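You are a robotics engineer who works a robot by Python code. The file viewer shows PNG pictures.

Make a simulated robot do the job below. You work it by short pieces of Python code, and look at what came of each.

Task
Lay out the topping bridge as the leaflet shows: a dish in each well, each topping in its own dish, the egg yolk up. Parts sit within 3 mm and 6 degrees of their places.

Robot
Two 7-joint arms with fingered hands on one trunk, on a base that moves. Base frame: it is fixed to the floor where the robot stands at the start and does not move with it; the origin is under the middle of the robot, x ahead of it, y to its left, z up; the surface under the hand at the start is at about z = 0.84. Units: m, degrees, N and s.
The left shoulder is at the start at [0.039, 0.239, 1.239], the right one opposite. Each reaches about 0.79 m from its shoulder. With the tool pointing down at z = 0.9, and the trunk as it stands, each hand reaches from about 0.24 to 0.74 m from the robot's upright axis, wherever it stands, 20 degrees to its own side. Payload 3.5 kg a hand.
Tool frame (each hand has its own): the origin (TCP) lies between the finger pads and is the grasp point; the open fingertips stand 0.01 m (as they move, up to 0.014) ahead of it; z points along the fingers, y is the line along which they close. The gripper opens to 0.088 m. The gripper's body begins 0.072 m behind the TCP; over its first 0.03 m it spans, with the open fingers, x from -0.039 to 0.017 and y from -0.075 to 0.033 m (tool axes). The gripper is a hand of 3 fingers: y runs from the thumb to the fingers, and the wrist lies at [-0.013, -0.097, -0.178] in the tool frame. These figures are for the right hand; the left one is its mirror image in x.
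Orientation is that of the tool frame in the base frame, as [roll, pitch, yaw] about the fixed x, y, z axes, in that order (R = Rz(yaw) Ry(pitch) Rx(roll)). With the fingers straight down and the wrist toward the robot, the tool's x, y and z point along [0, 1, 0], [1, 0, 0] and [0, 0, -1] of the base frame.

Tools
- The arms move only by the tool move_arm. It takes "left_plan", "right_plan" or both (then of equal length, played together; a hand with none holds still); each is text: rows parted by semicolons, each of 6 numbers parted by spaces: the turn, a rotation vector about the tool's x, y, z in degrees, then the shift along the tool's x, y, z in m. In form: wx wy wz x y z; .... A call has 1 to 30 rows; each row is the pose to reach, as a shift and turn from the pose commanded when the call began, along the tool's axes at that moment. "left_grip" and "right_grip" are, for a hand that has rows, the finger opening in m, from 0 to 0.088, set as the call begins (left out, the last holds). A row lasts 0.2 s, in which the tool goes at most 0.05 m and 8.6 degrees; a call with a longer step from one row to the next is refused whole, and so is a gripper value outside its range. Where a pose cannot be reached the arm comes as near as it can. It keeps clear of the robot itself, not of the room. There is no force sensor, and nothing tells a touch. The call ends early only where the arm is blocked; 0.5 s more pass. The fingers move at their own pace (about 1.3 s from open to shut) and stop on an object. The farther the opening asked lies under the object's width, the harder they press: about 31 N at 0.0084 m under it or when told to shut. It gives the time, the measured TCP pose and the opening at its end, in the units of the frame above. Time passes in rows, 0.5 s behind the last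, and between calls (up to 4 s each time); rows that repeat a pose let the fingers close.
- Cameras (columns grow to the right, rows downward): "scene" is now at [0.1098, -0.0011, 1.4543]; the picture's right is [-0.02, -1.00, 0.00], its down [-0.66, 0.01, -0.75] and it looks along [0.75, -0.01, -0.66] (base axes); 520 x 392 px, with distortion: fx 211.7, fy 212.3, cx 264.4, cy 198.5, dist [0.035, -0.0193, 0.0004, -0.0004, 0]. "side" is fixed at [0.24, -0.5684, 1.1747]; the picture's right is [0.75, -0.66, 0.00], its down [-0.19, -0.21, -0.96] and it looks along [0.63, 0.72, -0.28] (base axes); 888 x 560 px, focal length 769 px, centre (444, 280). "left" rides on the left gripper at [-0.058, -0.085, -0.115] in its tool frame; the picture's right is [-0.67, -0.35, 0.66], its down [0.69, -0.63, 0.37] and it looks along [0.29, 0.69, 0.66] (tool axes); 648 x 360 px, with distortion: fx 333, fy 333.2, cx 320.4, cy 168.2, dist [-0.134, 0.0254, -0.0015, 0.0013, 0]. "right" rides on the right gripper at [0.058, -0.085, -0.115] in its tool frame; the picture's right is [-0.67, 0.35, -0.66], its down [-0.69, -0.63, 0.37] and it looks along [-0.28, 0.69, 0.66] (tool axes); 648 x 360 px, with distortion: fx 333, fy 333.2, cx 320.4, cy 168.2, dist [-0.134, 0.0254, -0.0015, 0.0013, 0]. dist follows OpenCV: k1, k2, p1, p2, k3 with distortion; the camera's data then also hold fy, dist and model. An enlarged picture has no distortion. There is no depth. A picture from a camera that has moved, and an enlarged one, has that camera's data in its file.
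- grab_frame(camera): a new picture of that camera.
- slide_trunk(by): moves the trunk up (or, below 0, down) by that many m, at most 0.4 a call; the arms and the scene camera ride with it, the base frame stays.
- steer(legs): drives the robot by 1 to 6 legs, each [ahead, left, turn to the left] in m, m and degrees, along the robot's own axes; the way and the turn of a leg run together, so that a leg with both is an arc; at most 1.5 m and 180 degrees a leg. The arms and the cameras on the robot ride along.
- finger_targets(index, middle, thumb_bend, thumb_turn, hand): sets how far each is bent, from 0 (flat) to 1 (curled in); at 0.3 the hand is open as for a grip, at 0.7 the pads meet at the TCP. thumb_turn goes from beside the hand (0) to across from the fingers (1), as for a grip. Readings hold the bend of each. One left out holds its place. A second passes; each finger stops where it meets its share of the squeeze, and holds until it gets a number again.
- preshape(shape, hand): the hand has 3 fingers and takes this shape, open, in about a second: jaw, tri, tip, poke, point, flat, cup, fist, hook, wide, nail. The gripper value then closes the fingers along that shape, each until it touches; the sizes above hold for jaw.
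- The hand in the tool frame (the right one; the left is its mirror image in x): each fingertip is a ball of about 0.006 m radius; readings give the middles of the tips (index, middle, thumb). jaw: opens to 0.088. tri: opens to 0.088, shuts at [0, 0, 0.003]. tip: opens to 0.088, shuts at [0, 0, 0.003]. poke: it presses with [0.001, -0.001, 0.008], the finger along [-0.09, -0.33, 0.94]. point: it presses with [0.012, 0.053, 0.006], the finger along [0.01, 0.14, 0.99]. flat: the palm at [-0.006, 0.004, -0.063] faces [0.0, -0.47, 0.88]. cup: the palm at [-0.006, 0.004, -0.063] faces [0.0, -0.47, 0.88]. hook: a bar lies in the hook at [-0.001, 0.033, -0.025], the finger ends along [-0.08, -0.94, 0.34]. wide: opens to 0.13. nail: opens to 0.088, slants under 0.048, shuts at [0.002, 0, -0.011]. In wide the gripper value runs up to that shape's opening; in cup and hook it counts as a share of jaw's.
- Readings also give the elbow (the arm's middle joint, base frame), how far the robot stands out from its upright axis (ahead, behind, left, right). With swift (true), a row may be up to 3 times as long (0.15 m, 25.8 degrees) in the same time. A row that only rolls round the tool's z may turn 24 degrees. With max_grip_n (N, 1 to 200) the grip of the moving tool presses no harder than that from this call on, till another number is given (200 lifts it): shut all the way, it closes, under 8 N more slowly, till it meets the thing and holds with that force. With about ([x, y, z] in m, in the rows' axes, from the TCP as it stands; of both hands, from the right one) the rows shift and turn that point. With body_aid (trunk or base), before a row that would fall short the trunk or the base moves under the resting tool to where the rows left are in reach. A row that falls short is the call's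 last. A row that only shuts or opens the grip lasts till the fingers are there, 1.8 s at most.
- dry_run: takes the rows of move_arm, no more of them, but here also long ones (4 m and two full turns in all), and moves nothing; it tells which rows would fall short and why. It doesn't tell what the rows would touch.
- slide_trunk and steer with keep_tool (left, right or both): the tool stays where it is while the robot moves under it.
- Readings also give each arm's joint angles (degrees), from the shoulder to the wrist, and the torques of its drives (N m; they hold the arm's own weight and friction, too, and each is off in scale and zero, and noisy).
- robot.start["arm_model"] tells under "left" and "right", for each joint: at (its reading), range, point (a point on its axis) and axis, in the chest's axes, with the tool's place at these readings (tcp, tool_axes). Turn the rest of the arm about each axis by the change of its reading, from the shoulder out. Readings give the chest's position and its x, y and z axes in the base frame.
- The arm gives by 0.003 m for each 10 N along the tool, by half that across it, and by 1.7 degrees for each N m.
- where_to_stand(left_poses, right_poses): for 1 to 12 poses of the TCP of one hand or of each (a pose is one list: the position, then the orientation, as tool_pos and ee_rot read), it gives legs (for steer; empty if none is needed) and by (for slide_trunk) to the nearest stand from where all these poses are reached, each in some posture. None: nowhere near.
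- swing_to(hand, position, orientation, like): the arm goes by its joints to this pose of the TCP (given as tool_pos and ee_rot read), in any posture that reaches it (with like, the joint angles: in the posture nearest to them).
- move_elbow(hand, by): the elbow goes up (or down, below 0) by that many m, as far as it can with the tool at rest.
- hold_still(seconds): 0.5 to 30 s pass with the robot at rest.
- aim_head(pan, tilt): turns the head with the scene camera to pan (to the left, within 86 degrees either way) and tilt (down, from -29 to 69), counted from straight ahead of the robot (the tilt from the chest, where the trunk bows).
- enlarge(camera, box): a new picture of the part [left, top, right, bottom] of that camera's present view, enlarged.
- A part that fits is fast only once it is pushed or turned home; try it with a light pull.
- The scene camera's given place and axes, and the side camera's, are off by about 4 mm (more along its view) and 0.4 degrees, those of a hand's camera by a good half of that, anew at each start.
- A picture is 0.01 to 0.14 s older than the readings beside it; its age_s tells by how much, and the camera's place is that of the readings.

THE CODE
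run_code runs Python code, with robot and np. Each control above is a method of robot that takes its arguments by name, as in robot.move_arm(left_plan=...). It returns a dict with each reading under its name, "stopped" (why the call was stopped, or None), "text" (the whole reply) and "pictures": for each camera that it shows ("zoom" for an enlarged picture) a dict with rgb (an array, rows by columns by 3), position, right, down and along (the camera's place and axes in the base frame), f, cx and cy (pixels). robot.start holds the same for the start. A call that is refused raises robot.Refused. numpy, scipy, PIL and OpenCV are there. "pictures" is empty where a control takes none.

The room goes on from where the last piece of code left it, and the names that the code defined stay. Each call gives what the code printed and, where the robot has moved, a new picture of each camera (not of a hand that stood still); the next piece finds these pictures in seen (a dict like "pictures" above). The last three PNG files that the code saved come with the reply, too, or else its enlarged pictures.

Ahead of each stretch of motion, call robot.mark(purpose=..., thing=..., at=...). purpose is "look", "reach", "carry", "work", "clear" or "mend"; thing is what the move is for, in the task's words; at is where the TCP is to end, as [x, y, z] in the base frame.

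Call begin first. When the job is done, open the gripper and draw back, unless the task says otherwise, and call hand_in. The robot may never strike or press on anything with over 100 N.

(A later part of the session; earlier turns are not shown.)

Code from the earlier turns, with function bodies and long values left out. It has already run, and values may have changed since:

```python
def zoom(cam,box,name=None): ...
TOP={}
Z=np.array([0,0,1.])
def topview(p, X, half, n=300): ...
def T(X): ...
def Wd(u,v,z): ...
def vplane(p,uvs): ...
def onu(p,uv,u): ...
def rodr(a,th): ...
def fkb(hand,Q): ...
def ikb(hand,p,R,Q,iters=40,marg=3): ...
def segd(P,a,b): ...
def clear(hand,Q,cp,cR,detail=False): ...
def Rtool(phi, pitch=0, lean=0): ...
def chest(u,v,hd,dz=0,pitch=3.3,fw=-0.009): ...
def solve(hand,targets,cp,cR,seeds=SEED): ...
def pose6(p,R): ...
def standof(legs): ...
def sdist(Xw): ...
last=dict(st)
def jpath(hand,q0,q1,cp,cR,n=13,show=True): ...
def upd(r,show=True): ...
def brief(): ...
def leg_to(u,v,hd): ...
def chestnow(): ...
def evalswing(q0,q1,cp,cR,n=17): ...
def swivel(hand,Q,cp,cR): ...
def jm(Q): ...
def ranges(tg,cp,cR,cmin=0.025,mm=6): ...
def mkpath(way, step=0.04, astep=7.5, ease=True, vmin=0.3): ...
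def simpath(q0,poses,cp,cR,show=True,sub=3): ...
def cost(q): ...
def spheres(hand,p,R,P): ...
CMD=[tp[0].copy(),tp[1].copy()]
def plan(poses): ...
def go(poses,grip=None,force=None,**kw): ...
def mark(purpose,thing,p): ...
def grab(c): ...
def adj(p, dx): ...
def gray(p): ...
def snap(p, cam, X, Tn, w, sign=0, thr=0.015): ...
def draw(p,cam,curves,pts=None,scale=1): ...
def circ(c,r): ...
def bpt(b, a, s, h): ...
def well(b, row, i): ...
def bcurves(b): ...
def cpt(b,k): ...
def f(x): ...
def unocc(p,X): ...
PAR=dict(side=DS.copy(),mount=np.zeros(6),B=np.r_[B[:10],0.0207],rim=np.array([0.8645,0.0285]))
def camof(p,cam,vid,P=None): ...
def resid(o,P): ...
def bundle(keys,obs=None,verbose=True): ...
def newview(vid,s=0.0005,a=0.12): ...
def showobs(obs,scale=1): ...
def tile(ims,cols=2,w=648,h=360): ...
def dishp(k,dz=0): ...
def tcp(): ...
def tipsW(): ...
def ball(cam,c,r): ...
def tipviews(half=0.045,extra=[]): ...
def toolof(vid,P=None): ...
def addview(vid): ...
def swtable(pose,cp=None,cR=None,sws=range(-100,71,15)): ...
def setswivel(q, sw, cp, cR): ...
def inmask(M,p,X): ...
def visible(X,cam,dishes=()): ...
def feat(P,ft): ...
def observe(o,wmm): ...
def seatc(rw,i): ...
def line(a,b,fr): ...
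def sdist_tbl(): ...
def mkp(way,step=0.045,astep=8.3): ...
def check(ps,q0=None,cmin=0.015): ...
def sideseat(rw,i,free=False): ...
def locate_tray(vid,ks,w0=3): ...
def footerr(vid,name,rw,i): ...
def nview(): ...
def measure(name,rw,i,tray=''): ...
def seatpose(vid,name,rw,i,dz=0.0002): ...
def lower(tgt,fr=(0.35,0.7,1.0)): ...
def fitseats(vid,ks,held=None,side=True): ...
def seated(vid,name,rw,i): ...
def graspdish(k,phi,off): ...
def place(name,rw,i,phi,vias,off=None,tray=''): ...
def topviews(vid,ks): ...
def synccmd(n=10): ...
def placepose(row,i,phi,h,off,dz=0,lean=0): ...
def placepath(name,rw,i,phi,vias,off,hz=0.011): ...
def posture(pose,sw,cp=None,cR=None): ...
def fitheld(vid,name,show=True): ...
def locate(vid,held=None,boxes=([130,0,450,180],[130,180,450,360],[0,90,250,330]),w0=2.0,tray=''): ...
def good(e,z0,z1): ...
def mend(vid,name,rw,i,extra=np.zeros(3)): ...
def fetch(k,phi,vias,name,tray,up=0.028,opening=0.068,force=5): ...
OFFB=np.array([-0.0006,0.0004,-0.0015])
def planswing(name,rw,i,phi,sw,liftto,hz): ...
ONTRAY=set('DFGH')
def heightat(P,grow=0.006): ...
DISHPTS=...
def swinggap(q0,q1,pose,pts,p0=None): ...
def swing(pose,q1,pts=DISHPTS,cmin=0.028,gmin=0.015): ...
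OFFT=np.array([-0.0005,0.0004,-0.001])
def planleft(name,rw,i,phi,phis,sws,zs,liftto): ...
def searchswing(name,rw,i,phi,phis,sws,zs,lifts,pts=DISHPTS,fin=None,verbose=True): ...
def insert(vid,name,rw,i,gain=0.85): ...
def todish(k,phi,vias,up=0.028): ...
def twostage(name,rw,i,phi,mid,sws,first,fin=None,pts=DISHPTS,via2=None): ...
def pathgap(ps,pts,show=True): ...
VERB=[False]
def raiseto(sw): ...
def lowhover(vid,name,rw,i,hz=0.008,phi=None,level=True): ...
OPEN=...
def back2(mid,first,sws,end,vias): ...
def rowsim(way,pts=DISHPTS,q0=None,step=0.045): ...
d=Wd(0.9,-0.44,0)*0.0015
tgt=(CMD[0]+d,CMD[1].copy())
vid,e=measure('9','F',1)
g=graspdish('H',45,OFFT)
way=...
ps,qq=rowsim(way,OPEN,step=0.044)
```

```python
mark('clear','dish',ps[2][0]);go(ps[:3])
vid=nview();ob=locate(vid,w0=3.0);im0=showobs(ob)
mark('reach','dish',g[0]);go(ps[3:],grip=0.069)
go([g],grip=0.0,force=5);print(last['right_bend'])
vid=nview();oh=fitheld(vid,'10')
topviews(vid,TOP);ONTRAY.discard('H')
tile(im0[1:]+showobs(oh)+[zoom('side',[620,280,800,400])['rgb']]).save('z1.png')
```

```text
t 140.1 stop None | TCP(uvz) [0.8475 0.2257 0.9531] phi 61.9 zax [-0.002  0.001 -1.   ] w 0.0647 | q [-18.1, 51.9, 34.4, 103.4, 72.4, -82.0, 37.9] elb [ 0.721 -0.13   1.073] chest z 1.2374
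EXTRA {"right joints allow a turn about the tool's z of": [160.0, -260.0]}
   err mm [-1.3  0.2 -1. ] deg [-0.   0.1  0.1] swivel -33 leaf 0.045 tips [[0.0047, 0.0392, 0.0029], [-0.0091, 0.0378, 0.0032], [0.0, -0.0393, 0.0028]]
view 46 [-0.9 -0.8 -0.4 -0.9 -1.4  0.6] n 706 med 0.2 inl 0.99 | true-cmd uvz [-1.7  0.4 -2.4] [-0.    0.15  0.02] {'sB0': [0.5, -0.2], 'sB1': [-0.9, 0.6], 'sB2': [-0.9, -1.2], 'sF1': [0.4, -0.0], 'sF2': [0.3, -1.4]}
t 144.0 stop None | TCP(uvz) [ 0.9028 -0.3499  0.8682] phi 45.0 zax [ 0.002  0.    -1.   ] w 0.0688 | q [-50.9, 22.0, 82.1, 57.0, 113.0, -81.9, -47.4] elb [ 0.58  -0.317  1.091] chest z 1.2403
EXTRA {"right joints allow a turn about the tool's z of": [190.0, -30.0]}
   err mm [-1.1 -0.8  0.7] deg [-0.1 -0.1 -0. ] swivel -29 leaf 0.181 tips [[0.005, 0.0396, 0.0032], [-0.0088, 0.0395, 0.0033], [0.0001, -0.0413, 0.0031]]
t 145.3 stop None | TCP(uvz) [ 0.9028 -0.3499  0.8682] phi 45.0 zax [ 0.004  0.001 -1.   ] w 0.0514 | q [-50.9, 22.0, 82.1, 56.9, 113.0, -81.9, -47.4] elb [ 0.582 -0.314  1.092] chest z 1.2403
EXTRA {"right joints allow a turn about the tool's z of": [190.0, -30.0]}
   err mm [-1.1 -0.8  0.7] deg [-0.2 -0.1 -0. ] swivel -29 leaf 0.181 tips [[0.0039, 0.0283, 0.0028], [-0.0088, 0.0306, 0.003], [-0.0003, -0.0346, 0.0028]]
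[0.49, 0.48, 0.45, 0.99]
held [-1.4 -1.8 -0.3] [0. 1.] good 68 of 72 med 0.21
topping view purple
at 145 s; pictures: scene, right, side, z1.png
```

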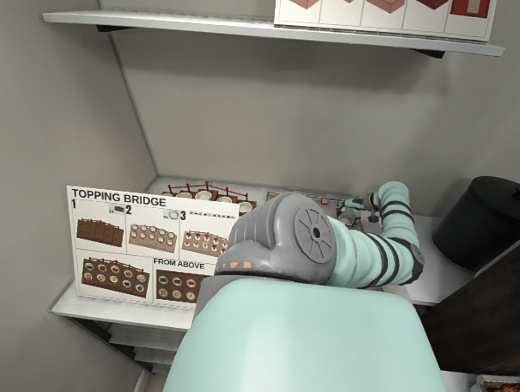

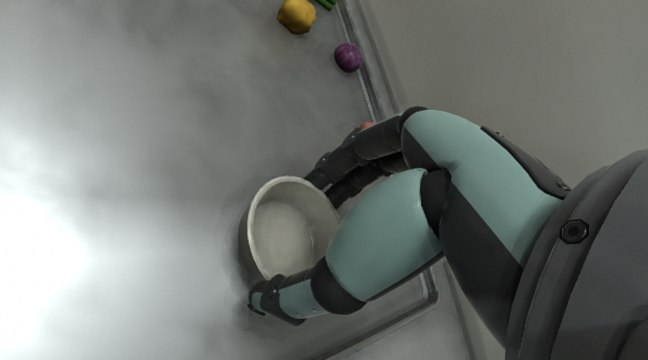

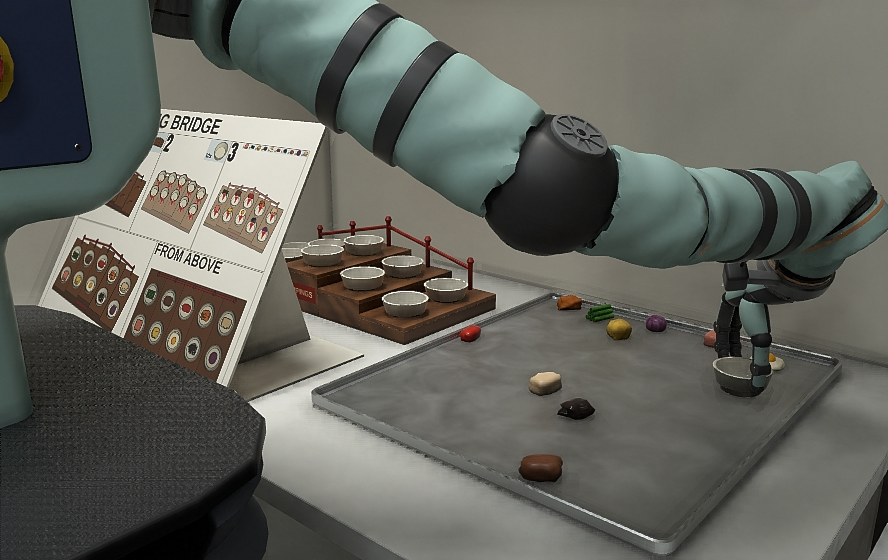

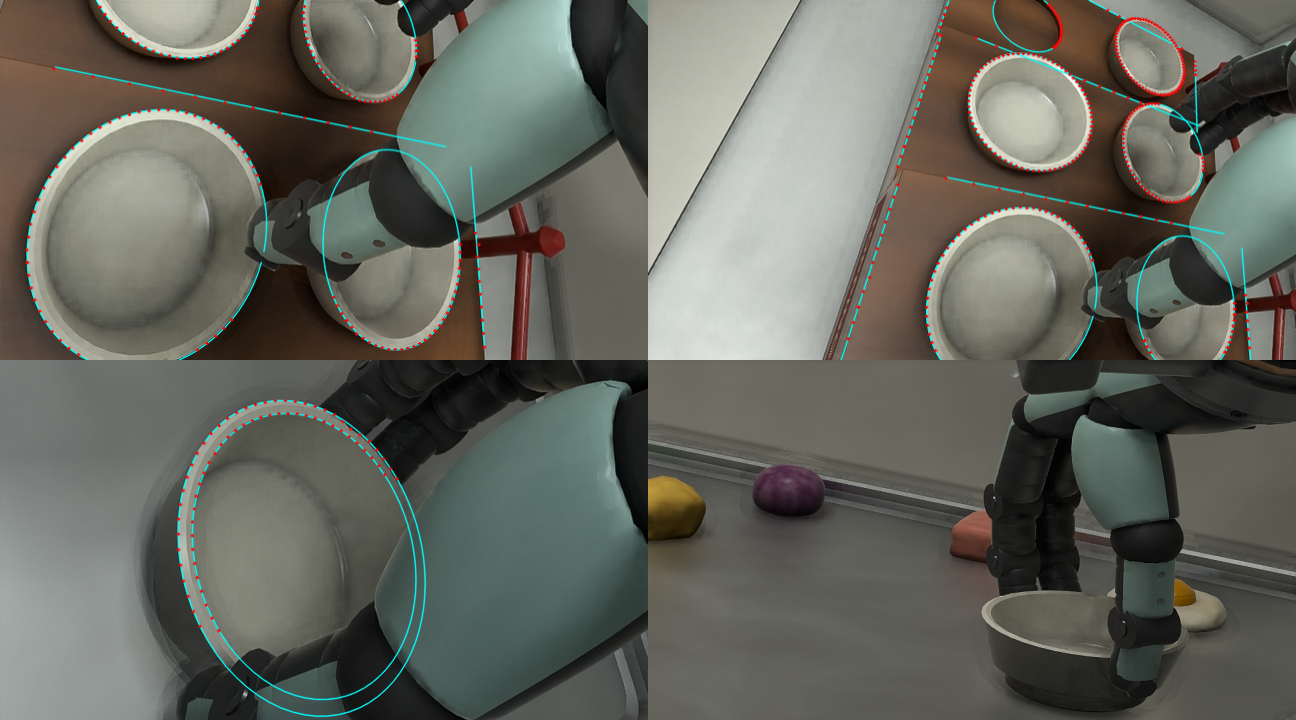

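```python
cp,cR=chestnow()
fin=placepose('F',0,54,PAR['h10'],OFFB,0.0)
first=[(Wd(0.90,0.0,0.948),Rtool(54)),(Wd(0.89,0.16,0.97),Rtool(58))]
for mid in[(Wd(0.885,0.315,0.99),Rtool(60)),(Wd(0.87,0.31,0.975),Rtool(62)),(Wd(0.87,0.28,0.975),Rtool(62))]:
    print(T(mid[0]))
    p1=twostage('10','F',0,54,mid,(20,28,35),first,fin=fin,via2=[(Wd(0.835,0.348,0.94),Rtool(62))])
```

```text
[0.885 0.315 0.99 ]
stage1 [  4.  60.  23.  83.  72. -84.  37.] sw -37 leaf -0.004
gaps [28. 52. 60. 65. 67. 71. 74. 77. 43. 49. 37. 43. 31. 37. 60. 65. 68.]
gaps [54. 48. 49. 36. 14. -2.]
20 [  3.  96. -21.  82.  89. -43.  45.] elbow z 1.260 (+0.159) -> [ 14.  75. -29.  82.  59. -54.  72.] sw 4 leaf 0.012 left 0.071 min|q6| 45
28 [ 14. 100. -37.  83.  92. -37.  45.] elbow z 1.281 (+0.180) -> [ 20.  80. -40.  83.  60. -49.  76.] sw 13 leaf 0.027 left 0.071 min|q6| 39
35 [ 42. 104. -71.  84.  93. -31.  45.] elbow z 1.303 (+0.202) -> [ 39.  86. -71.  84.  58. -39.  86.] sw 29 leaf 0.027 left 0.071 min|q6| 31
[0.87  0.31  0.975]
stage1 [  2.  58.  23.  86.  71. -83.  36.] sw -37 leaf 0.001
gaps [28. 52. 60. 64. 67. 71. 74. 77. 42. 49. 38. 44. 30. 32. 52. 52. 53.]
gaps [50. 51. 33. 17. -2.]
20 [ -1.  95. -18.  86.  85. -41.  46.] elbow z 1.254 (+0.165) -> [ 13.  74. -27.  82.  59. -55.  71.] sw 2 leaf 0.009 left 0.071 min|q6| 46
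28 [  8. 100. -33.  86.  87. -35.  47.] elbow z 1.276 (+0.186) -> [ 18.  78. -36.  83.  60. -50.  75.] sw 10 leaf 0.023 left 0.071 min|q6| 40
35 [ 31. 103. -61.  87.  88. -29.  48.] elbow z 1.296 (+0.207) -> [ 32.  85. -60.  83.  59. -42.  83.] sw 24 leaf 0.027 left 0.071 min|q6| 32
[0.87  0.28  0.975]
stage1 [ -5.  58.  28.  91.  73. -83.  37.] sw -35 leaf 0.023
gaps [26. 51. 59. 64. 66. 70. 73. 76. 63. 46. 53. 41. 28. 31. 33. 52. 53.]
gaps [44. 41. 50. 38. 15. -2.]
20 [-20.  94.   0.  90.  84. -41.  47.] elbow z 1.256 (+0.169) -> [ 11.  71. -20.  82.  58. -58.  68.] sw -4 leaf -0.000 left 0.071 min|q6| 45
28 [-19. 100.  -7.  90.  85. -34.  48.] elbow z 1.281 (+0.193) -> [ 12.  72. -23.  82.  59. -56.  69.] sw -1 leaf 0.004 left 0.071 min|q6| 42
35 [-13. 104. -18.  90.  86. -29.  49.] elbow z 1.299 (+0.212) -> [ 14.  74. -27.  82.  59. -55.  71.] sw 2 leaf 0.009 left 0.071 min|q6| 38
at 145 s; pictures: none, as the robot has not moved
```

```python
print(last['trunk travel left (down, up)'])
lifts=[[(Wd(0.90,0.0,0.95),Rtool(54)),(Wd(0.88,0.12,0.97),Rtool(58))],[(Wd(0.90,0.0,0.95),Rtool(54)),(Wd(0.88,0.20,0.975),Rtool(60))],[(Wd(0.90,0.0,0.95),Rtool(54)),(Wd(0.88,0.16,0.97),Rtool(60)),(Wd(0.87,0.26,0.975),Rtool(62))]]
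VERB[0]=False
out=searchswing('10','F',0,54,(62,75),(22,32),(0.93,0.96),lifts,fin=fin)
```

```text
[-0.313, 0.141]
0 [0.88 0.12 0.97] cl0 0.074 62 22 0.93 [ 25.  90. -48.  88.  70. -41.  65.] gap -0.000 [0.808 0.241 0.942] cl -0.008 dev 0.078 | down 0.032
1 [0.88 0.12 0.97] cl0 0.074 62 22 0.96 [ 26.  94. -47.  90.  75. -43.  64.] gap 0.007 [0.804 0.245 0.95 ] cl -0.020 dev 0.085 | down 0.030
2 [0.88 0.12 0.97] cl0 0.074 62 32 0.93 [ 47.  94. -78.  89.  68. -33.  71.] gap 0.000 [0.807 0.231 0.943] cl -0.034 dev 0.136 | down 0.032
3 [0.88 0.12 0.97] cl0 0.074 62 32 0.96 [ 55.  98. -84.  91.  73. -34.  69.] gap 0.005 [0.799 0.24  0.948] cl -0.053 dev 0.155 | down 0.030
4 [0.88 0.12 0.97] cl0 0.074 75 22 0.93 [ 23.  91. -46.  84.  84. -33.  36.] gap -0.001 [0.805 0.241 0.942] cl 0.002 dev 0.082 | down 0.032
5 [0.88 0.12 0.97] cl0 0.074 75 22 0.96 [ 24.  94. -45.  87.  89. -35.  36.] gap 0.007 [0.802 0.244 0.95 ] cl -0.009 dev 0.088 | down 0.030
6 [0.88 0.12 0.97] cl0 0.074 75 32 0.93 [ 42.  94. -72.  85.  85. -24.  38.] gap -0.002 [0.795 0.243 0.941] cl -0.032 dev 0.136 | down 0.032
7 [0.88 0.12 0.97] cl0 0.074 75 32 0.96 [ 45.  98. -73.  88.  90. -27.  36.] gap 0.006 [0.803 0.233 0.949] cl -0.031 dev 0.145 | down 0.030
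8 [0.88 0.2  0.98] cl0 0.064 62 22 0.93 [ 25.  90. -48.  88.  70. -41.  65.] gap 0.027 [0.79  0.321 0.951] cl -0.002 dev 0.053 | down 0.032
9 [0.88 0.2  0.98] cl0 0.064 62 22 0.96 [ 26.  94. -47.  90.  75. -43.  64.] gap 0.031 [0.857 0.236 0.972] cl -0.015 dev 0.058 | down 0.030
10 [0.88 0.2  0.98] cl0 0.064 62 32 0.93 [ 47.  94. -78.  89.  68. -33.  71.] gap 0.028 [0.858 0.232 0.969] cl -0.030 dev 0.106 | down 0.032
11 [0.88 0.2  0.98] cl0 0.064 62 32 0.96 [ 55.  98. -84.  91.  73. -34.  69.] gap 0.030 [0.855 0.235 0.971] cl -0.032 dev 0.123 | down 0.030
12 [0.88 0.2  0.98] cl0 0.064 75 22 0.93 [ 23.  91. -46.  84.  84. -33.  36.] gap 0.025 [0.786 0.319 0.949] cl 0.006 dev 0.057 | down 0.032
13 [0.88 0.2  0.98] cl0 0.064 75 22 0.96 [ 24.  94. -45.  87.  89. -35.  36.] gap 0.030 [0.856 0.236 0.972] cl -0.005 dev 0.062 | down 0.030
14 [0.88 0.2  0.98] cl0 0.064 75 32 0.93 [ 42.  94. -72.  85.  85. -24.  38.] gap 0.028 [0.858 0.231 0.969] cl -0.022 dev 0.106 | down 0.032
15 [0.88 0.2  0.98] cl0 0.064 75 32 0.96 [ 45.  98. -73.  88.  90. -27.  36.] gap 0.030 [0.857 0.233 0.971] cl -0.031 dev 0.113 | down 0.030
16 [0.87 0.26 0.98] cl0 0.037 62 22 0.93 [ 25.  90. -48.  88.  70. -41.  65.] gap 0.041 [0.816 0.349 0.93 ] cl -0.000 dev 0.047 | down 0.032
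17 [0.87 0.26 0.98] cl0 0.037 62 22 0.96 [ 26.  94. -47.  90.  75. -43.  64.] gap 0.053 [0.87  0.26  0.975] cl -0.012 dev 0.049 | down 0.030
18 [0.87 0.26 0.98] cl0 0.037 62 32 0.93 [ 47.  94. -78.  89.  68. -33.  71.] gap 0.041 [0.816 0.349 0.93 ] cl -0.031 dev 0.096 | down 0.032
19 [0.87 0.26 0.98] cl0 0.037 62 32 0.96 [ 55.  98. -84.  91.  73. -34.  69.] gap 0.052 [0.816 0.324 0.975] cl -0.030 dev 0.110 | down 0.030
20 [0.87 0.26 0.98] cl0 0.037 75 22 0.93 [ 23.  91. -46.  84.  84. -33.  36.] gap 0.041 [0.806 0.354 0.93 ] cl 0.008 dev 0.049 | down 0.032
21 [0.87 0.26 0.98] cl0 0.037 75 22 0.96 [ 24.  94. -45.  87.  89. -35.  36.] gap 0.051 [0.813 0.327 0.974] cl -0.003 dev 0.051 | down 0.030
22 [0.87 0.26 0.98] cl0 0.037 75 32 0.93 [ 42.  94. -72.  85.  85. -24.  38.] gap 0.040 [0.808 0.354 0.929] cl -0.019 dev 0.094 | down 0.032
23 [0.87 0.26 0.98] cl0 0.037 75 32 0.96 [ 45.  98. -73.  88.  90. -27.  36.] gap 0.050 [0.809 0.328 0.974] cl -0.031 dev 0.100 | down 0.030
at 145 s; pictures: none, as the robot has not moved
```

```python
import itertools,time
t0=time.time()
def eval2(q0,start,first,mid,sw,rest):
    p1=mkp(start+first+[mid]);q=simpath(q0,p1,cp,cR,show=False,sub=2)
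    c1=clear('right',q,cp,cR,True);c1=min(c1[k].min() for k in('leaf','back','left','shelf'))
    q1,z1=setswivel(q[-1],sw,cp,cR);p2=mkp([mid]+rest);qq=simpath(q1,p2,cp,cR,show=False,sub=2);c2=clear('right',np.r_[q1[None],qq],cp,cR,True)
    return c1,min(c2[k].min() for k in('leaf','back','left','shelf')),swivel('right',q[-1:],cp,cR)[0],q1,swivel('right',qq[-1:],cp,cR)[0],p1,p2
start=[tuple(CMD),(CMD[0]+Z*0.03,CMD[1])]
for u,v,z,ph in itertools.product((0.89,0.92),(0.29,0.315),(0.99,1.03),(56,)):
    mid=(Wd(u,v,z),Rtool(ph))
    r=eval2(last['right_joint angles'],start,[(Wd(0.91,0.0,0.95),Rtool(52)),(Wd(u,0.17,z-0.015),Rtool(ph))],mid,33,[(Wd(0.835,0.348,0.94),Rtool(62)),(fin[0]+Z*0.022,fin[1]),fin])
    print(u,v,z,ph,'c1 %.3f c2 %.3f sw0 %.0f'%r[:3],r[3].round(0),'swend %.0f'%r[4])
print(time.time()-t0)
```

```text
0.89 0.29 0.99 56 c1 0.014 c2 0.017 sw0 -34 [  0. 104. -28.  87.  88. -34.  53.] swend 7
0.89 0.29 1.03 56 c1 0.032 c2 0.016 sw0 -27 [-32. 108.   6.  86.  96. -37.  49.] swend 76
0.89 0.315 0.99 56 c1 -0.003 c2 0.032 sw0 -35 [ 33. 103. -61.  84.  89. -35.  52.] swend 24
0.89 0.315 1.03 56 c1 0.019 c2 0.032 sw0 -27 [ 57. 107. -83.  86.  96. -37.  49.] swend 35
0.92 0.29 0.99 56 c1 0.008 c2 0.027 sw0 -35 [  9. 103. -37.  79.  98. -33.  40.] swend 12
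0.92 0.29 1.03 56 c1 0.027 c2 0.014 sw0 -28 [ -3. 107. -22.  80. 104. -37.  38.] swend 5
0.92 0.315 0.99 56 c1 -0.008 c2 0.032 sw0 -37 [ 36. 101. -64.  76. 100. -33.  39.] swend 26
0.92 0.315 1.03 56 c1 0.015 c2 0.032 sw0 -29 [ 50. 105. -76.  78. 105. -37.  37.] swend 32
5.1096978187561035
at 145 s; pictures: none, as the robot has not moved
```

```python
for u,v,z,ph in itertools.product((0.89,0.905),(0.30,0.31),(1.035,1.06),(45,62)):
    mid=(Wd(u,v,z),Rtool(ph))
    for sw in (28,33):
        r=eval2(last['right_joint angles'],start,[(Wd(0.905,0.0,0.97),Rtool(45)),(Wd(u,0.17,z-0.02),Rtool((ph+45)/2))],mid,sw,[(Wd(0.85,0.35,0.96),Rtool(62)),(fin[0]+Z*0.022,fin[1]),fin])
        print(u,v,z,ph,sw,'c1 %.3f c2 %.3f sw0 %.0f'%r[:3],r[3].round(0),'swend %.0f'%r[4])
```

```text
0.89 0.3 1.035 45 28 c1 0.028 c2 0.008 sw0 -24 [ -2. 106. -18.  88.  88. -49.  70.] swend 2
0.89 0.3 1.035 45 33 c1 0.028 c2 0.032 sw0 -24 [ 55. 109. -80.  91.  86. -45.  71.] swend 34
0.89 0.3 1.035 62 28 c1 0.031 c2 0.006 sw0 -26 [-16. 105.  -5.  84. 103. -39.  36.] swend 1
0.89 0.3 1.035 62 33 c1 0.031 c2 0.010 sw0 -26 [ -8. 108. -17.  84. 105. -35.  35.] swend 3
0.89 0.3 1.06 45 28 c1 0.049 c2 0.003 sw0 -18 [-19. 108.   0.  87.  92. -51.  68.] swend -2
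0.89 0.3 1.06 45 33 c1 0.049 c2 0.008 sw0 -18 [ -1. 111. -20.  89.  93. -48.  68.] swend 2
0.89 0.3 1.06 62 28 c1 0.047 c2 0.013 sw0 -21 [-35. 107.  16.  83. 107. -42.  35.] swend 76
0.89 0.3 1.06 62 33 c1 0.047 c2 0.014 sw0 -21 [-61. 110.  39.  81. 109. -39.  33.] swend 76
0.89 0.31 1.035 45 28 c1 0.023 c2 0.029 sw0 -25 [ 19. 106. -39.  88.  88. -49.  70.] swend 13
0.89 0.31 1.035 45 33 c1 0.023 c2 0.032 sw0 -25 [  88.  107. -113.   89.   86.  -43.   70.] swend 47
0.89 0.31 1.035 62 28 c1 0.025 c2 0.015 sw0 -27 [  1. 105. -22.  83. 103. -40.  36.] swend 6
0.89 0.31 1.035 62 33 c1 0.025 c2 0.032 sw0 -27 [ 33. 108. -57.  85. 105. -35.  35.] swend 24
0.89 0.31 1.06 45 28 c1 0.045 c2 0.029 sw0 -18 [ 20. 108. -38.  88.  92. -51.  68.] swend 13
0.89 0.31 1.06 45 33 c1 0.045 c2 0.031 sw0 -18 [ 55. 109. -75.  89.  91. -49.  68.] swend 32
0.89 0.31 1.06 62 28 c1 0.043 c2 0.007 sw0 -21 [ -9. 107. -10.  83. 107. -42.  35.] swend 1
0.89 0.31 1.06 62 33 c1 0.043 c2 0.031 sw0 -21 [ 23. 110. -45.  85. 109. -39.  33.] swend 18
0.905 0.3 1.035 45 28 c1 0.027 c2 0.014 sw0 -25 [  5. 105. -25.  85.  90. -48.  65.] swend 5
0.905 0.3 1.035 45 33 c1 0.027 c2 0.032 sw0 -25 [ 53. 108. -78.  87.  90. -43.  66.] swend 33
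0.905 0.3 1.035 62 28 c1 0.028 c2 0.011 sw0 -27 [ -7. 105. -14.  80. 107. -39.  31.] swend 3
0.905 0.3 1.035 62 33 c1 0.028 c2 0.023 sw0 -27 [  6. 107. -31.  81. 110. -36.  29.] swend 10
0.905 0.3 1.06 45 28 c1 0.047 c2 0.004 sw0 -19 [ -6. 108. -13.  85.  94. -50.  64.] swend -1
0.905 0.3 1.06 45 33 c1 0.047 c2 0.032 sw0 -19 [ 28. 110. -50.  87.  95. -47.  64.] swend 19
0.905 0.3 1.06 62 28 c1 0.044 c2 0.008 sw0 -23 [-21. 107.   1.  80. 111. -42.  29.] swend 2
0.905 0.3 1.06 62 33 c1 0.044 c2 0.007 sw0 -23 [-19. 110.  -4.  80. 114. -38.  27.] swend 1
0.905 0.31 1.035 45 28 c1 0.021 c2 0.032 sw0 -26 [ 22. 105. -43.  84.  90. -48.  65.] swend 16
0.905 0.31 1.035 45 33 c1 0.021 c2 0.032 sw0 -26 [ 73. 107. -98.  85.  90. -43.  65.] swend 41
0.905 0.31 1.035 62 28 c1 0.023 c2 0.022 sw0 -28 [  8. 104. -29.  79. 107. -40.  31.] swend 10
0.905 0.31 1.035 62 33 c1 0.023 c2 0.032 sw0 -28 [ 37. 107. -63.  81. 109. -35.  29.] swend 26
0.905 0.31 1.06 45 28 c1 0.042 c2 0.031 sw0 -19 [ 26. 107. -44.  85.  94. -50.  64.] swend 17
0.905 0.31 1.06 45 33 c1 0.042 c2 0.031 sw0 -19 [ 118.  107. -142.   84.   92.  -44.   63.] swend 54
0.905 0.31 1.06 62 28 c1 0.040 c2 0.018 sw0 -23 [  4. 107. -24.  79. 111. -42.  30.] swend 7
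0.905 0.31 1.06 62 33 c1 0.040 c2 0.031 sw0 -23 [ 53. 109. -76.  82. 112. -38.  28.] swend 33
at 145 s; pictures: none, as the robot has not moved
```

```python
for u,v,z,ph in itertools.product((0.87,0.89),(0.33,0.35),(1.06,1.085),(58,)):
    mid=(Wd(u,v,z),Rtool(ph))
    for sw in (24,28,31):
        r=eval2(last['right_joint angles'],start,[(Wd(0.90,0.0,0.98),Rtool(48)),(Wd(u+0.005,0.2,z-0.02),Rtool(54))],mid,sw,[(Wd(0.842,0.351,0.96),Rtool(62)),(fin[0]+Z*0.022,fin[1]),fin])
        print(u,v,z,ph,sw,'c1 %.3f c2 %.3f sw0 %.0f'%r[:3],r[3].round(0),'swend %.0f'%r[4])
```

```text
0.87 0.33 1.06 58 24 c1 0.042 c2 0.025 sw0 -18 [ 18. 105. -32.  86.  97. -48.  50.] swend 11
0.87 0.33 1.06 58 28 c1 0.042 c2 0.032 sw0 -18 [ 54. 108. -72.  88.  97. -44.  50.] swend 31
0.87 0.33 1.06 58 31 c1 0.042 c2 0.032 sw0 -18 [ 111.  107. -133.   87.   96.  -40.   49.] swend 53
0.87 0.33 1.085 58 24 c1 0.066 c2 0.027 sw0 -10 [ 21. 108. -34.  86. 101. -50.  49.] swend 12
0.87 0.33 1.085 58 28 c1 0.066 c2 0.032 sw0 -10 [ 60. 109. -75.  88. 101. -48.  48.] swend 33
0.87 0.33 1.085 58 31 c1 0.066 c2 0.032 sw0 -10 [ 60. 109. -75.  88. 101. -48.  48.] swend 33
0.87 0.35 1.06 58 24 c1 0.033 c2 0.032 sw0 -20 [ 48. 103. -63.  84.  98. -48.  49.] swend 28
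0.87 0.35 1.06 58 28 c1 0.033 c2 0.032 sw0 -20 [ 76. 104. -94.  84.  98. -44.  49.] swend 41
0.87 0.35 1.06 58 31 c1 0.033 c2 0.032 sw0 -20 [  95.  103. -117.   84.   99.  -41.   48.] swend 48
0.87 0.35 1.085 58 24 c1 0.059 c2 0.031 sw0 -12 [ 66. 105. -80.  84. 101. -50.  48.] swend 36
0.87 0.35 1.085 58 28 c1 0.059 c2 0.030 sw0 -12 [ 102.  105. -120.   84.  101.  -45.   47.] swend 50
0.87 0.35 1.085 58 31 c1 0.059 c2 0.027 sw0 -12 [ 118.  103. -138.   83.  103.  -42.   46.] swend 54
0.89 0.33 1.06 58 24 c1 0.038 c2 0.032 sw0 -20 [ 23. 104. -39.  82. 101. -47.  44.] swend 15
0.89 0.33 1.06 58 28 c1 0.038 c2 0.032 sw0 -20 [ 51. 106. -70.  83. 102. -43.  43.] swend 30
0.89 0.33 1.06 58 31 c1 0.038 c2 0.032 sw0 -20 [  93.  106. -116.   83.  102.  -40.   42.] swend 48
0.89 0.33 1.085 58 24 c1 0.062 c2 0.032 sw0 -13 [ 31. 107. -45.  82. 105. -50.  43.] swend 19
0.89 0.33 1.085 58 28 c1 0.062 c2 0.026 sw0 -13 [ 111.  107. -130.   82.  104.  -44.   41.] swend 53
0.89 0.33 1.085 58 31 c1 0.062 c2 0.023 sw0 -13 [ 123.  106. -143.   82.  105.  -42.   40.] swend 54
0.89 0.35 1.06 58 24 c1 0.030 c2 0.032 sw0 -22 [ 48. 102. -64.  78. 102. -47.  43.] swend 28
0.89 0.35 1.06 58 28 c1 0.030 c2 0.032 sw0 -22 [ 70. 103. -89.  79. 103. -44.  42.] swend 38
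0.89 0.35 1.06 58 31 c1 0.030 c2 0.032 sw0 -22 [  87.  103. -109.   79.  104.  -41.   41.] swend 46
0.89 0.35 1.085 58 24 c1 0.053 c2 0.032 sw0 -15 [ 64. 104. -78.  79. 105. -49.  42.] swend 35
0.89 0.35 1.085 58 28 c1 0.053 c2 0.029 sw0 -15 [  92.  104. -110.   79.  106.  -45.   40.] swend 47
0.89 0.35 1.085 58 31 c1 0.053 c2 0.025 sw0 -15 [ 107.  103. -128.   78.  108.  -42.   39.] swend 52
at 145 s; pictures: none, as the robot has not moved
```

```python
mid=(Wd(0.875,0.345,1.07),Rtool(58))
rest=[(Wd(0.842,0.351,0.96),Rtool(62)),(fin[0]+Z*0.022,fin[1]),fin]
for sw in(18,20,22,25):
    r=eval2(last['right_joint angles'],start,[(Wd(0.90,0.0,0.985),Rtool(48)),(Wd(0.88,0.2,1.05),Rtool(54))],mid,sw,rest)
    print(sw,'c1 %.3f c2 %.3f sw0 %.0f'%r[:3],r[3].round(0),'swend %.0f'%r[4])
p1=r[5];VERB[0]=True;pathgap(p1,DISHPTS);assert check(p1,cmin=0.035)
mark('carry','dish',fin[0]);go(p1)
```

```text
18 c1 0.047 c2 0.028 sw0 -16 [ 24. 102. -34.  82.  98. -54.  48.] swend 13
20 c1 0.047 c2 0.032 sw0 -16 [ 28. 103. -39.  83.  99. -53.  48.] swend 16
22 c1 0.047 c2 0.032 sw0 -16 [ 36. 104. -48.  83.  99. -51.  48.] swend 21
25 c1 0.047 c2 0.032 sw0 -16 [ 55. 105. -71.  84. 100. -48.  47.] swend 31
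gaps [ 26.  57.  72.  80.  75.  92.  98. 104. 111.  82.  96.  92. 107. 102. 111. 118. 142. 146. 166.]
19 rows; pred q [  9.  80.   7.  81.  85. -81.  49.] sw -17 jm 9 {'leaf': 0.045, 'table': 0.046} every row is in reach
t 150.2 stop None | TCP(uvz) [0.8748 0.3441 1.071 ] phi 58.0 zax [-0.002 -0.001 -1.   ] w 0.05 | q [9.7, 74.8, 15.3, 82.8, 83.1, -88.6, 48.9] elb [ 0.767 -0.012  1.167] chest z 1.2381
EXTRA {"right joints allow a turn about the tool's z of": [90.0, -80.0]}
   err mm [-0.2 -0.9  1. ] deg [ 0.1  0.1 -0. ] swivel -26 leaf 0.024 tips [[0.0043, 0.029, 0.0034], [-0.0088, 0.0301, 0.0029], [0.0003, -0.0334, 0.0033]]
at 150 s; pictures: scene, right, side
```

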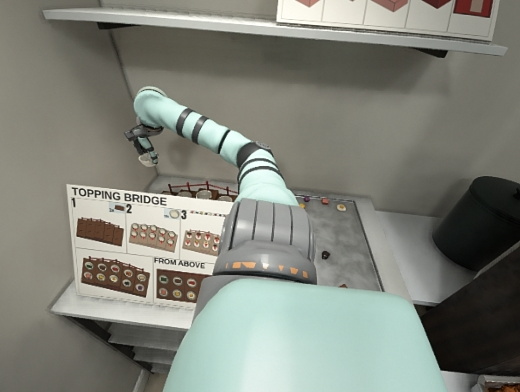

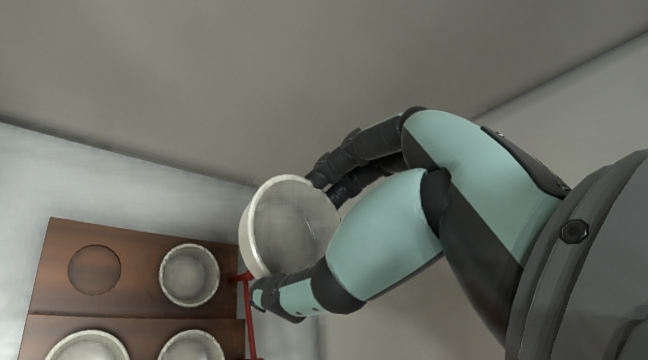

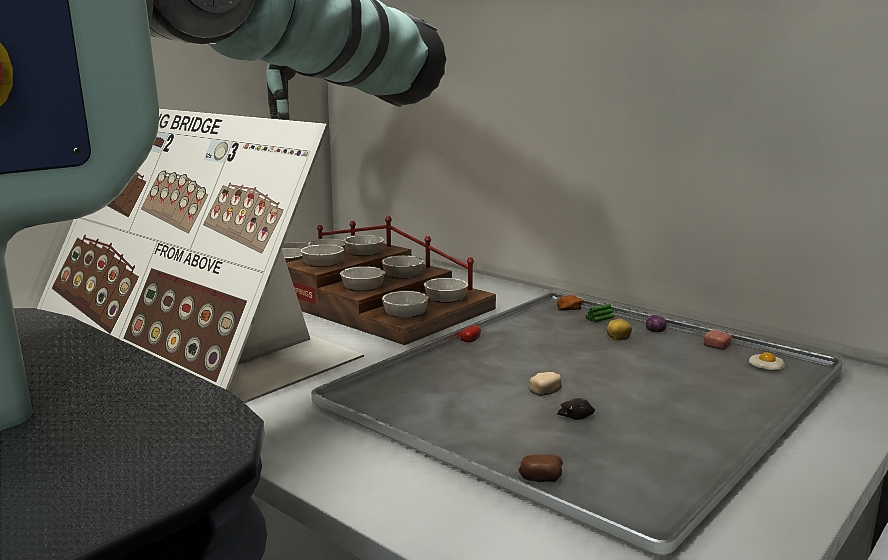

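```python
raiseto(23);synccmd()
cp,cR=chestnow()
hov=(fin[0]+Wd(0.003,0,0.03),Rtool(58))
ps,qq=rowsim([tuple(CMD),(Wd(0.842,0.352,0.96),Rtool(62)),hov]);print(swivel('right',qq,cp,cR).round(0));pathgap(ps,DISHPTS)
_=rowsim([hov,fin],q0=qq[-1])
```

```text
want [ 32. 106. -45.  84. 100. -50.  48.] 0.144
t 151.7 stop None | TCP(uvz) [0.8745 0.3439 1.0708] phi 58.0 zax [-0.002 -0.001 -1.   ] w 0.0495 | q [23.8, 105.0, -35.2, 83.9, 100.4, -51.7, 47.8] elb [ 0.766 -0.02   1.306] chest z 1.2344
{} swivel 21
sync: dpos [ 0.1 -0.7  0.3] drot [-0.01 -0.03 -0.  ] rms 0.00034
6 rows q [ 20.  86. -40.  87.  66. -46.  70.] sw 16 leaf [83, 62, 45, 43, 44, 37] {} gap 0.045
[20. 20. 19. 19. 17. 16.]
gaps [147. 115.  79.  45.  42.  28.]
2 rows q [ 20.  81. -41.  84.  60. -49.  77.] sw 14 leaf [35, 27] {}
at 152 s; pictures: scene, side
```

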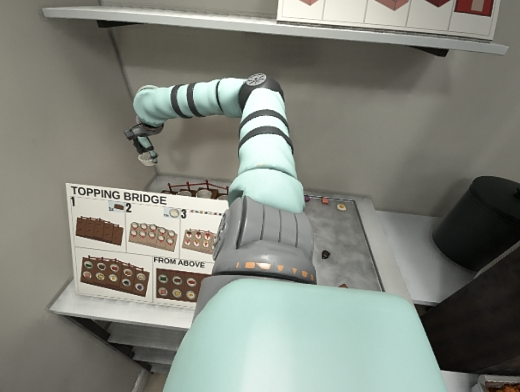

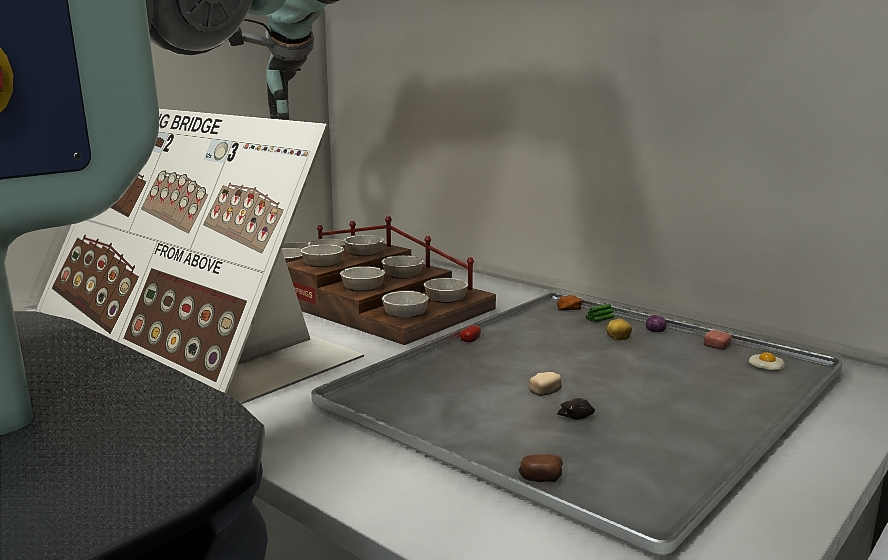

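```python
assert check(ps,cmin=0.03)
mark('carry','dish',fin[0]);go(ps)
vid,e=measure('10','F',0)
```

```text
6 rows; pred q [ 20.  86. -40.  87.  66. -46.  70.] sw 16 jm 45 {'leaf': 0.037} every row is in reach
t 153.4 stop None | TCP(uvz) [0.8184 0.3533 0.9104] phi 57.9 zax [-0.001 -0.001 -1.   ] w 0.0491 | q [20.1, 86.7, -41.2, 87.0, 65.5, -45.5, 71.1] elb [0.77  0.005 1.212] chest z 1.2389
EXTRA {"right joints allow a turn about the tool's z of": [90.0, -10.0]}
   err mm [-0.7  0.2 -0. ] deg [0.1 0.  0.1] swivel 17 leaf 0.038 tips [[0.0052, 0.0273, 0.0029], [-0.008, 0.0292, 0.0026], [0.0003, -0.0334, 0.0033]]
held [-0.9 -0.7 -0.8] [0.2 2.8] good 58 of 67 med 0.19
view 48 [-0.3  0.6 -0.2 -0.2 -0.6 -0.3] n 156 med 0.3 inl 0.9 | true-cmd uvz [-1.4 -0.1 -0.9] [-0.01  0.06  0.04] {'sB0': [0.5, -0.1], 'sB1': [-0.8, 0.7], 'sF1': [0.2, 0.1]}
foot - well floor (uvz mm) [ 1.4  1.2 31.7] tilt [ 0.045 -0.023  0.999]
at 153 s; pictures: scene, right, side, z1.png
```

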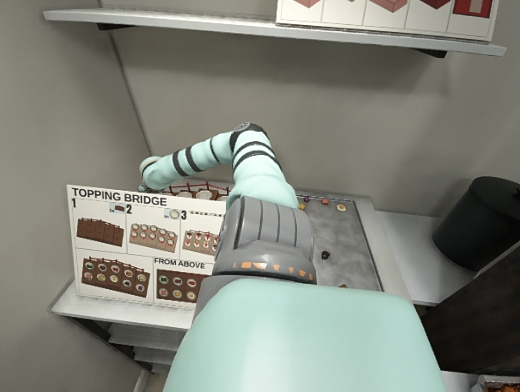

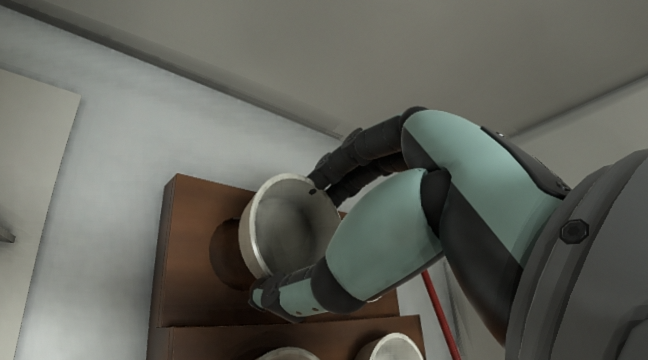

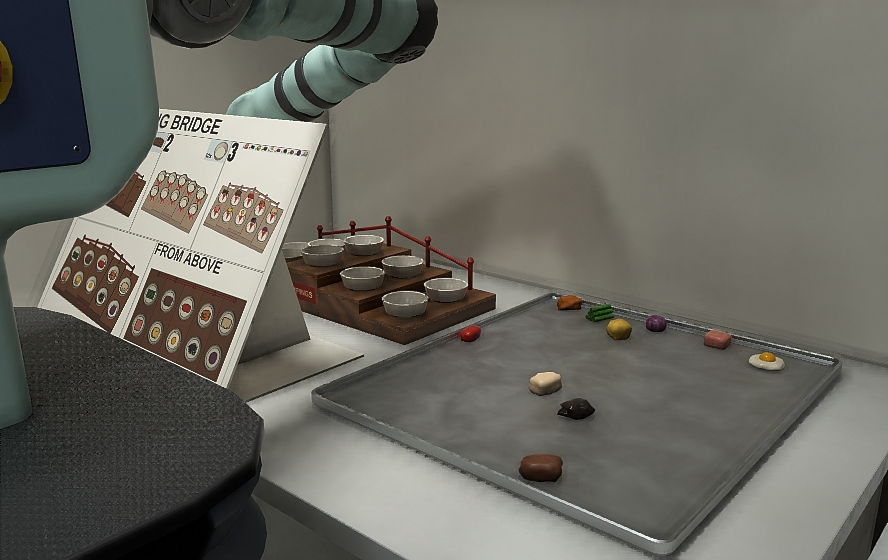

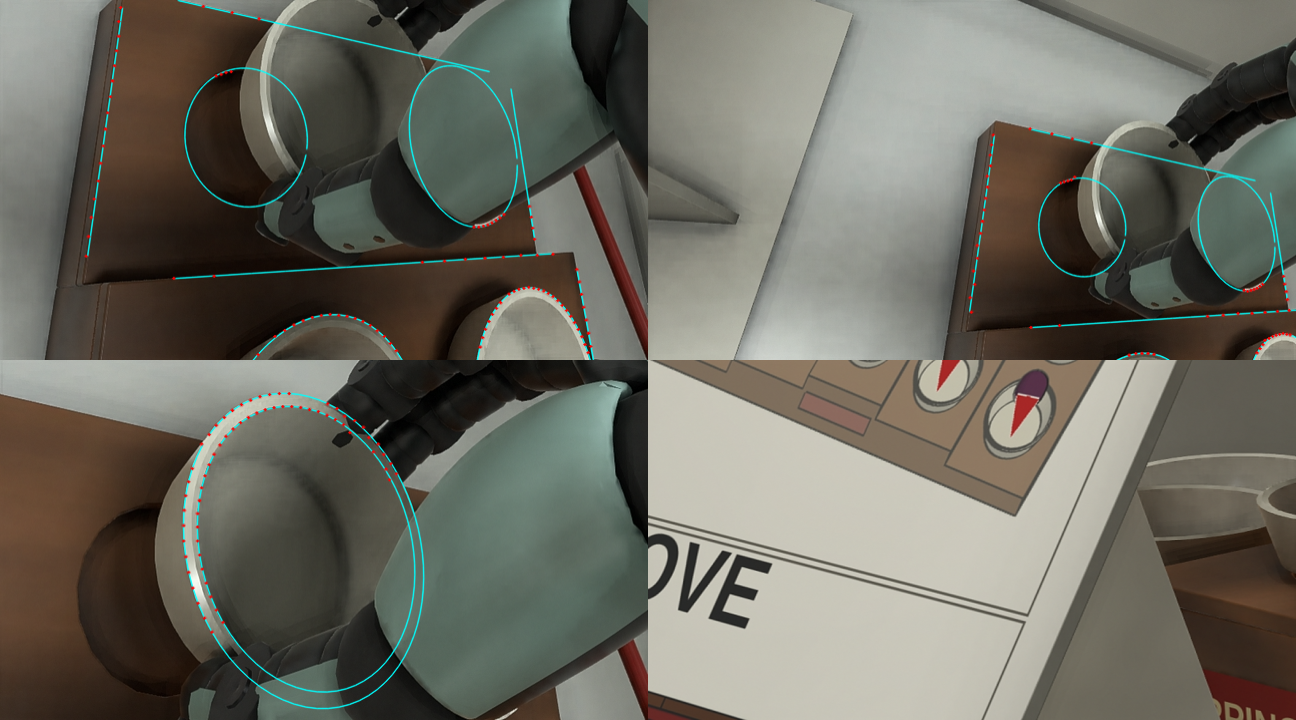

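```python
vid,e=lowhover(vid,'10','F',0,0.0075,phi=54)
```

```text
2 rows; pred q [ 21.  81. -42.  85.  59. -52.  79.] sw 14 jm 57 {'leaf': 0.027, 'table': 0.041} every row is in reach
t 154.4 stop None | TCP(uvz) [0.817  0.3518 0.8854] phi 53.9 zax [ 0.043 -0.029 -0.999] w 0.0491 | q [20.9, 82.0, -41.9, 85.9, 58.9, -52.1, 79.5] elb [0.766 0.012 1.188] chest z 1.2389
EXTRA {"right joints allow a turn about the tool's z of": [90.0, -20.0]}
   err mm [ 0.2 -0.6 -0.8] deg [ 0.14 -0.14  0.09] swivel 14 leaf 0.030 tips [[0.0052, 0.0273, 0.0029], [-0.008, 0.0292, 0.0026], [0.0003, -0.0334, 0.0033]]
held [-0.8 -0.9 -1.1] [0.4 2.7] good 58 of 67 med 0.3
view 49 [ 0.6 -0.2 -0.8 -0.   0.2 -1. ] n 116 med 0.25 inl 0.93 | true-cmd uvz [-0.8 -0.1 -2.2] [ 0.09 -0.17  0.  ] {'sB0': [0.5, 0.0], 'sB1': [-1.0, 0.8], 'sF1': [0.1, 0.1]}
foot - well floor (uvz mm) [ 0.4 -0.3  6.6] tilt [-0.003  0.007  1.   ]
at 154 s; pictures: scene, right, side, z1.png
```

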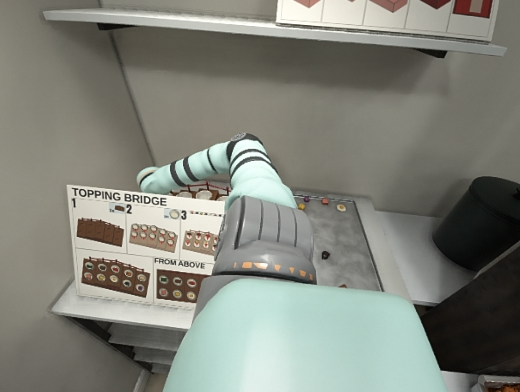

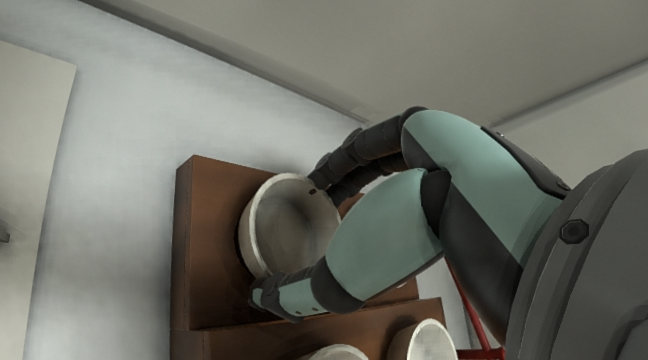

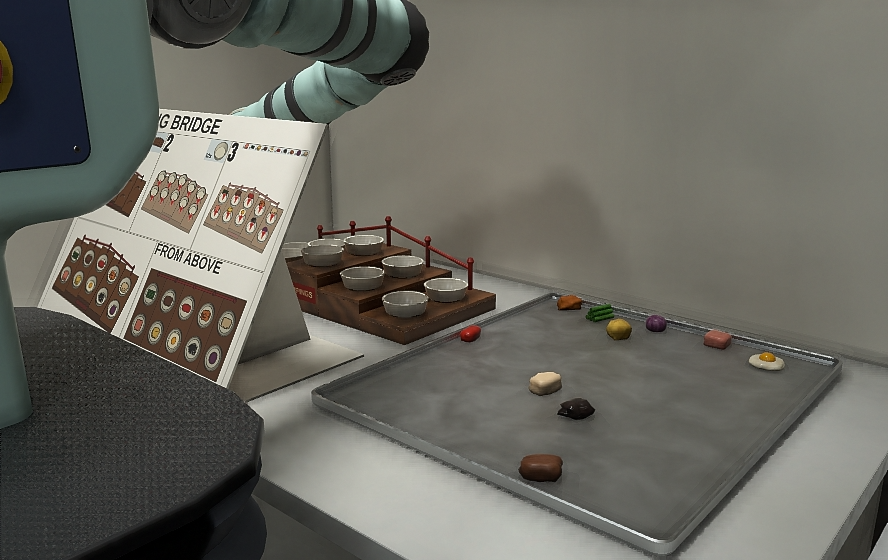

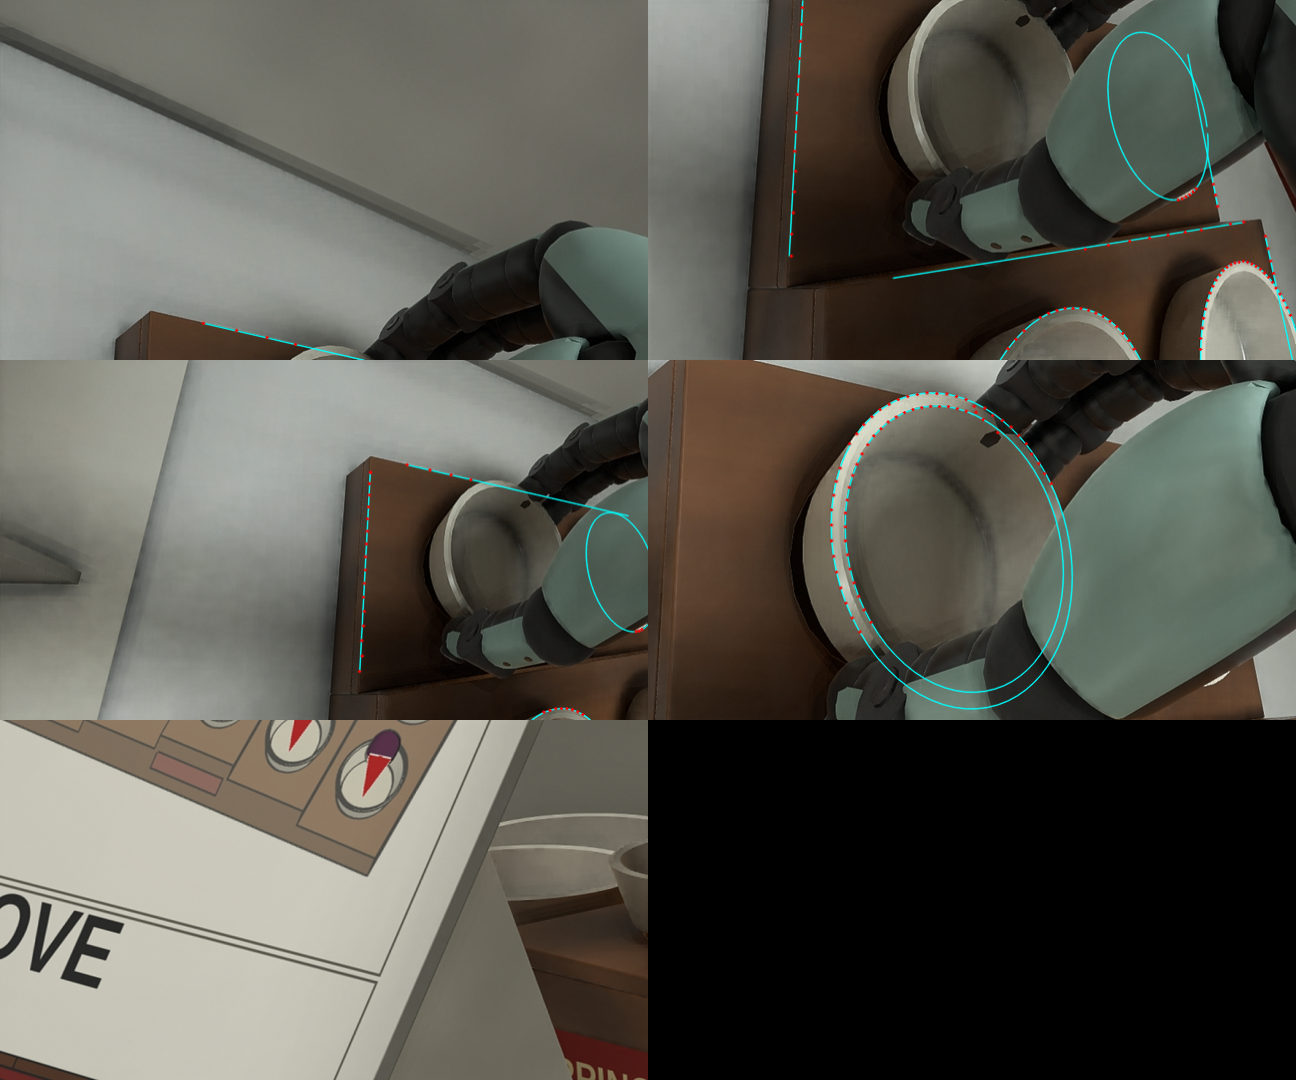

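```python
vid,e=insert(vid,'10','F',0,gain=0.1)
```

```text
foot - well floor (uvz mm) [ 0.4 -0.3  6.6] tilt [-0.003  0.007  1.   ]
t 155.3 stop None | TCP(uvz) [0.8172 0.3531 0.8796] phi 54.0 zax [ 0.044 -0.028 -0.999] w 0.0491 | q [20.9, 81.1, -42.0, 85.2, 57.9, -51.8, 79.5] elb [0.763 0.013 1.184] chest z 1.2388
EXTRA {"right joints allow a turn about the tool's z of": [90.0, -20.0]}
   err mm [ 0.4  0.6 -0.2] deg [ 0.03 -0.14 -0.01] swivel 14 leaf 0.030 tips [[0.0052, 0.0273, 0.0029], [-0.0088, 0.0293, 0.003], [0.0003, -0.0334, 0.0033]]
held [-0.8 -1.  -1.3] [0.4 2.5] good 62 of 68 med 0.28
view 50 [-1.2  0.  -0.1 -0.1 -0.6 -1.1] n 115 med 0.31 inl 0.97 | true-cmd uvz [-1.4  0.7 -1.7] [ 0.1  -0.16  0.02] {'sB0': [0.5, 0.1], 'sB1': [-1.1, 0.8], 'sF1': [0.1, 0.2]}
foot - well floor (uvz mm) [-0.3  0.4  0.9] tilt [-0.005  0.01   1.   ]
at 155 s; pictures: scene, right, side, z1.png
```

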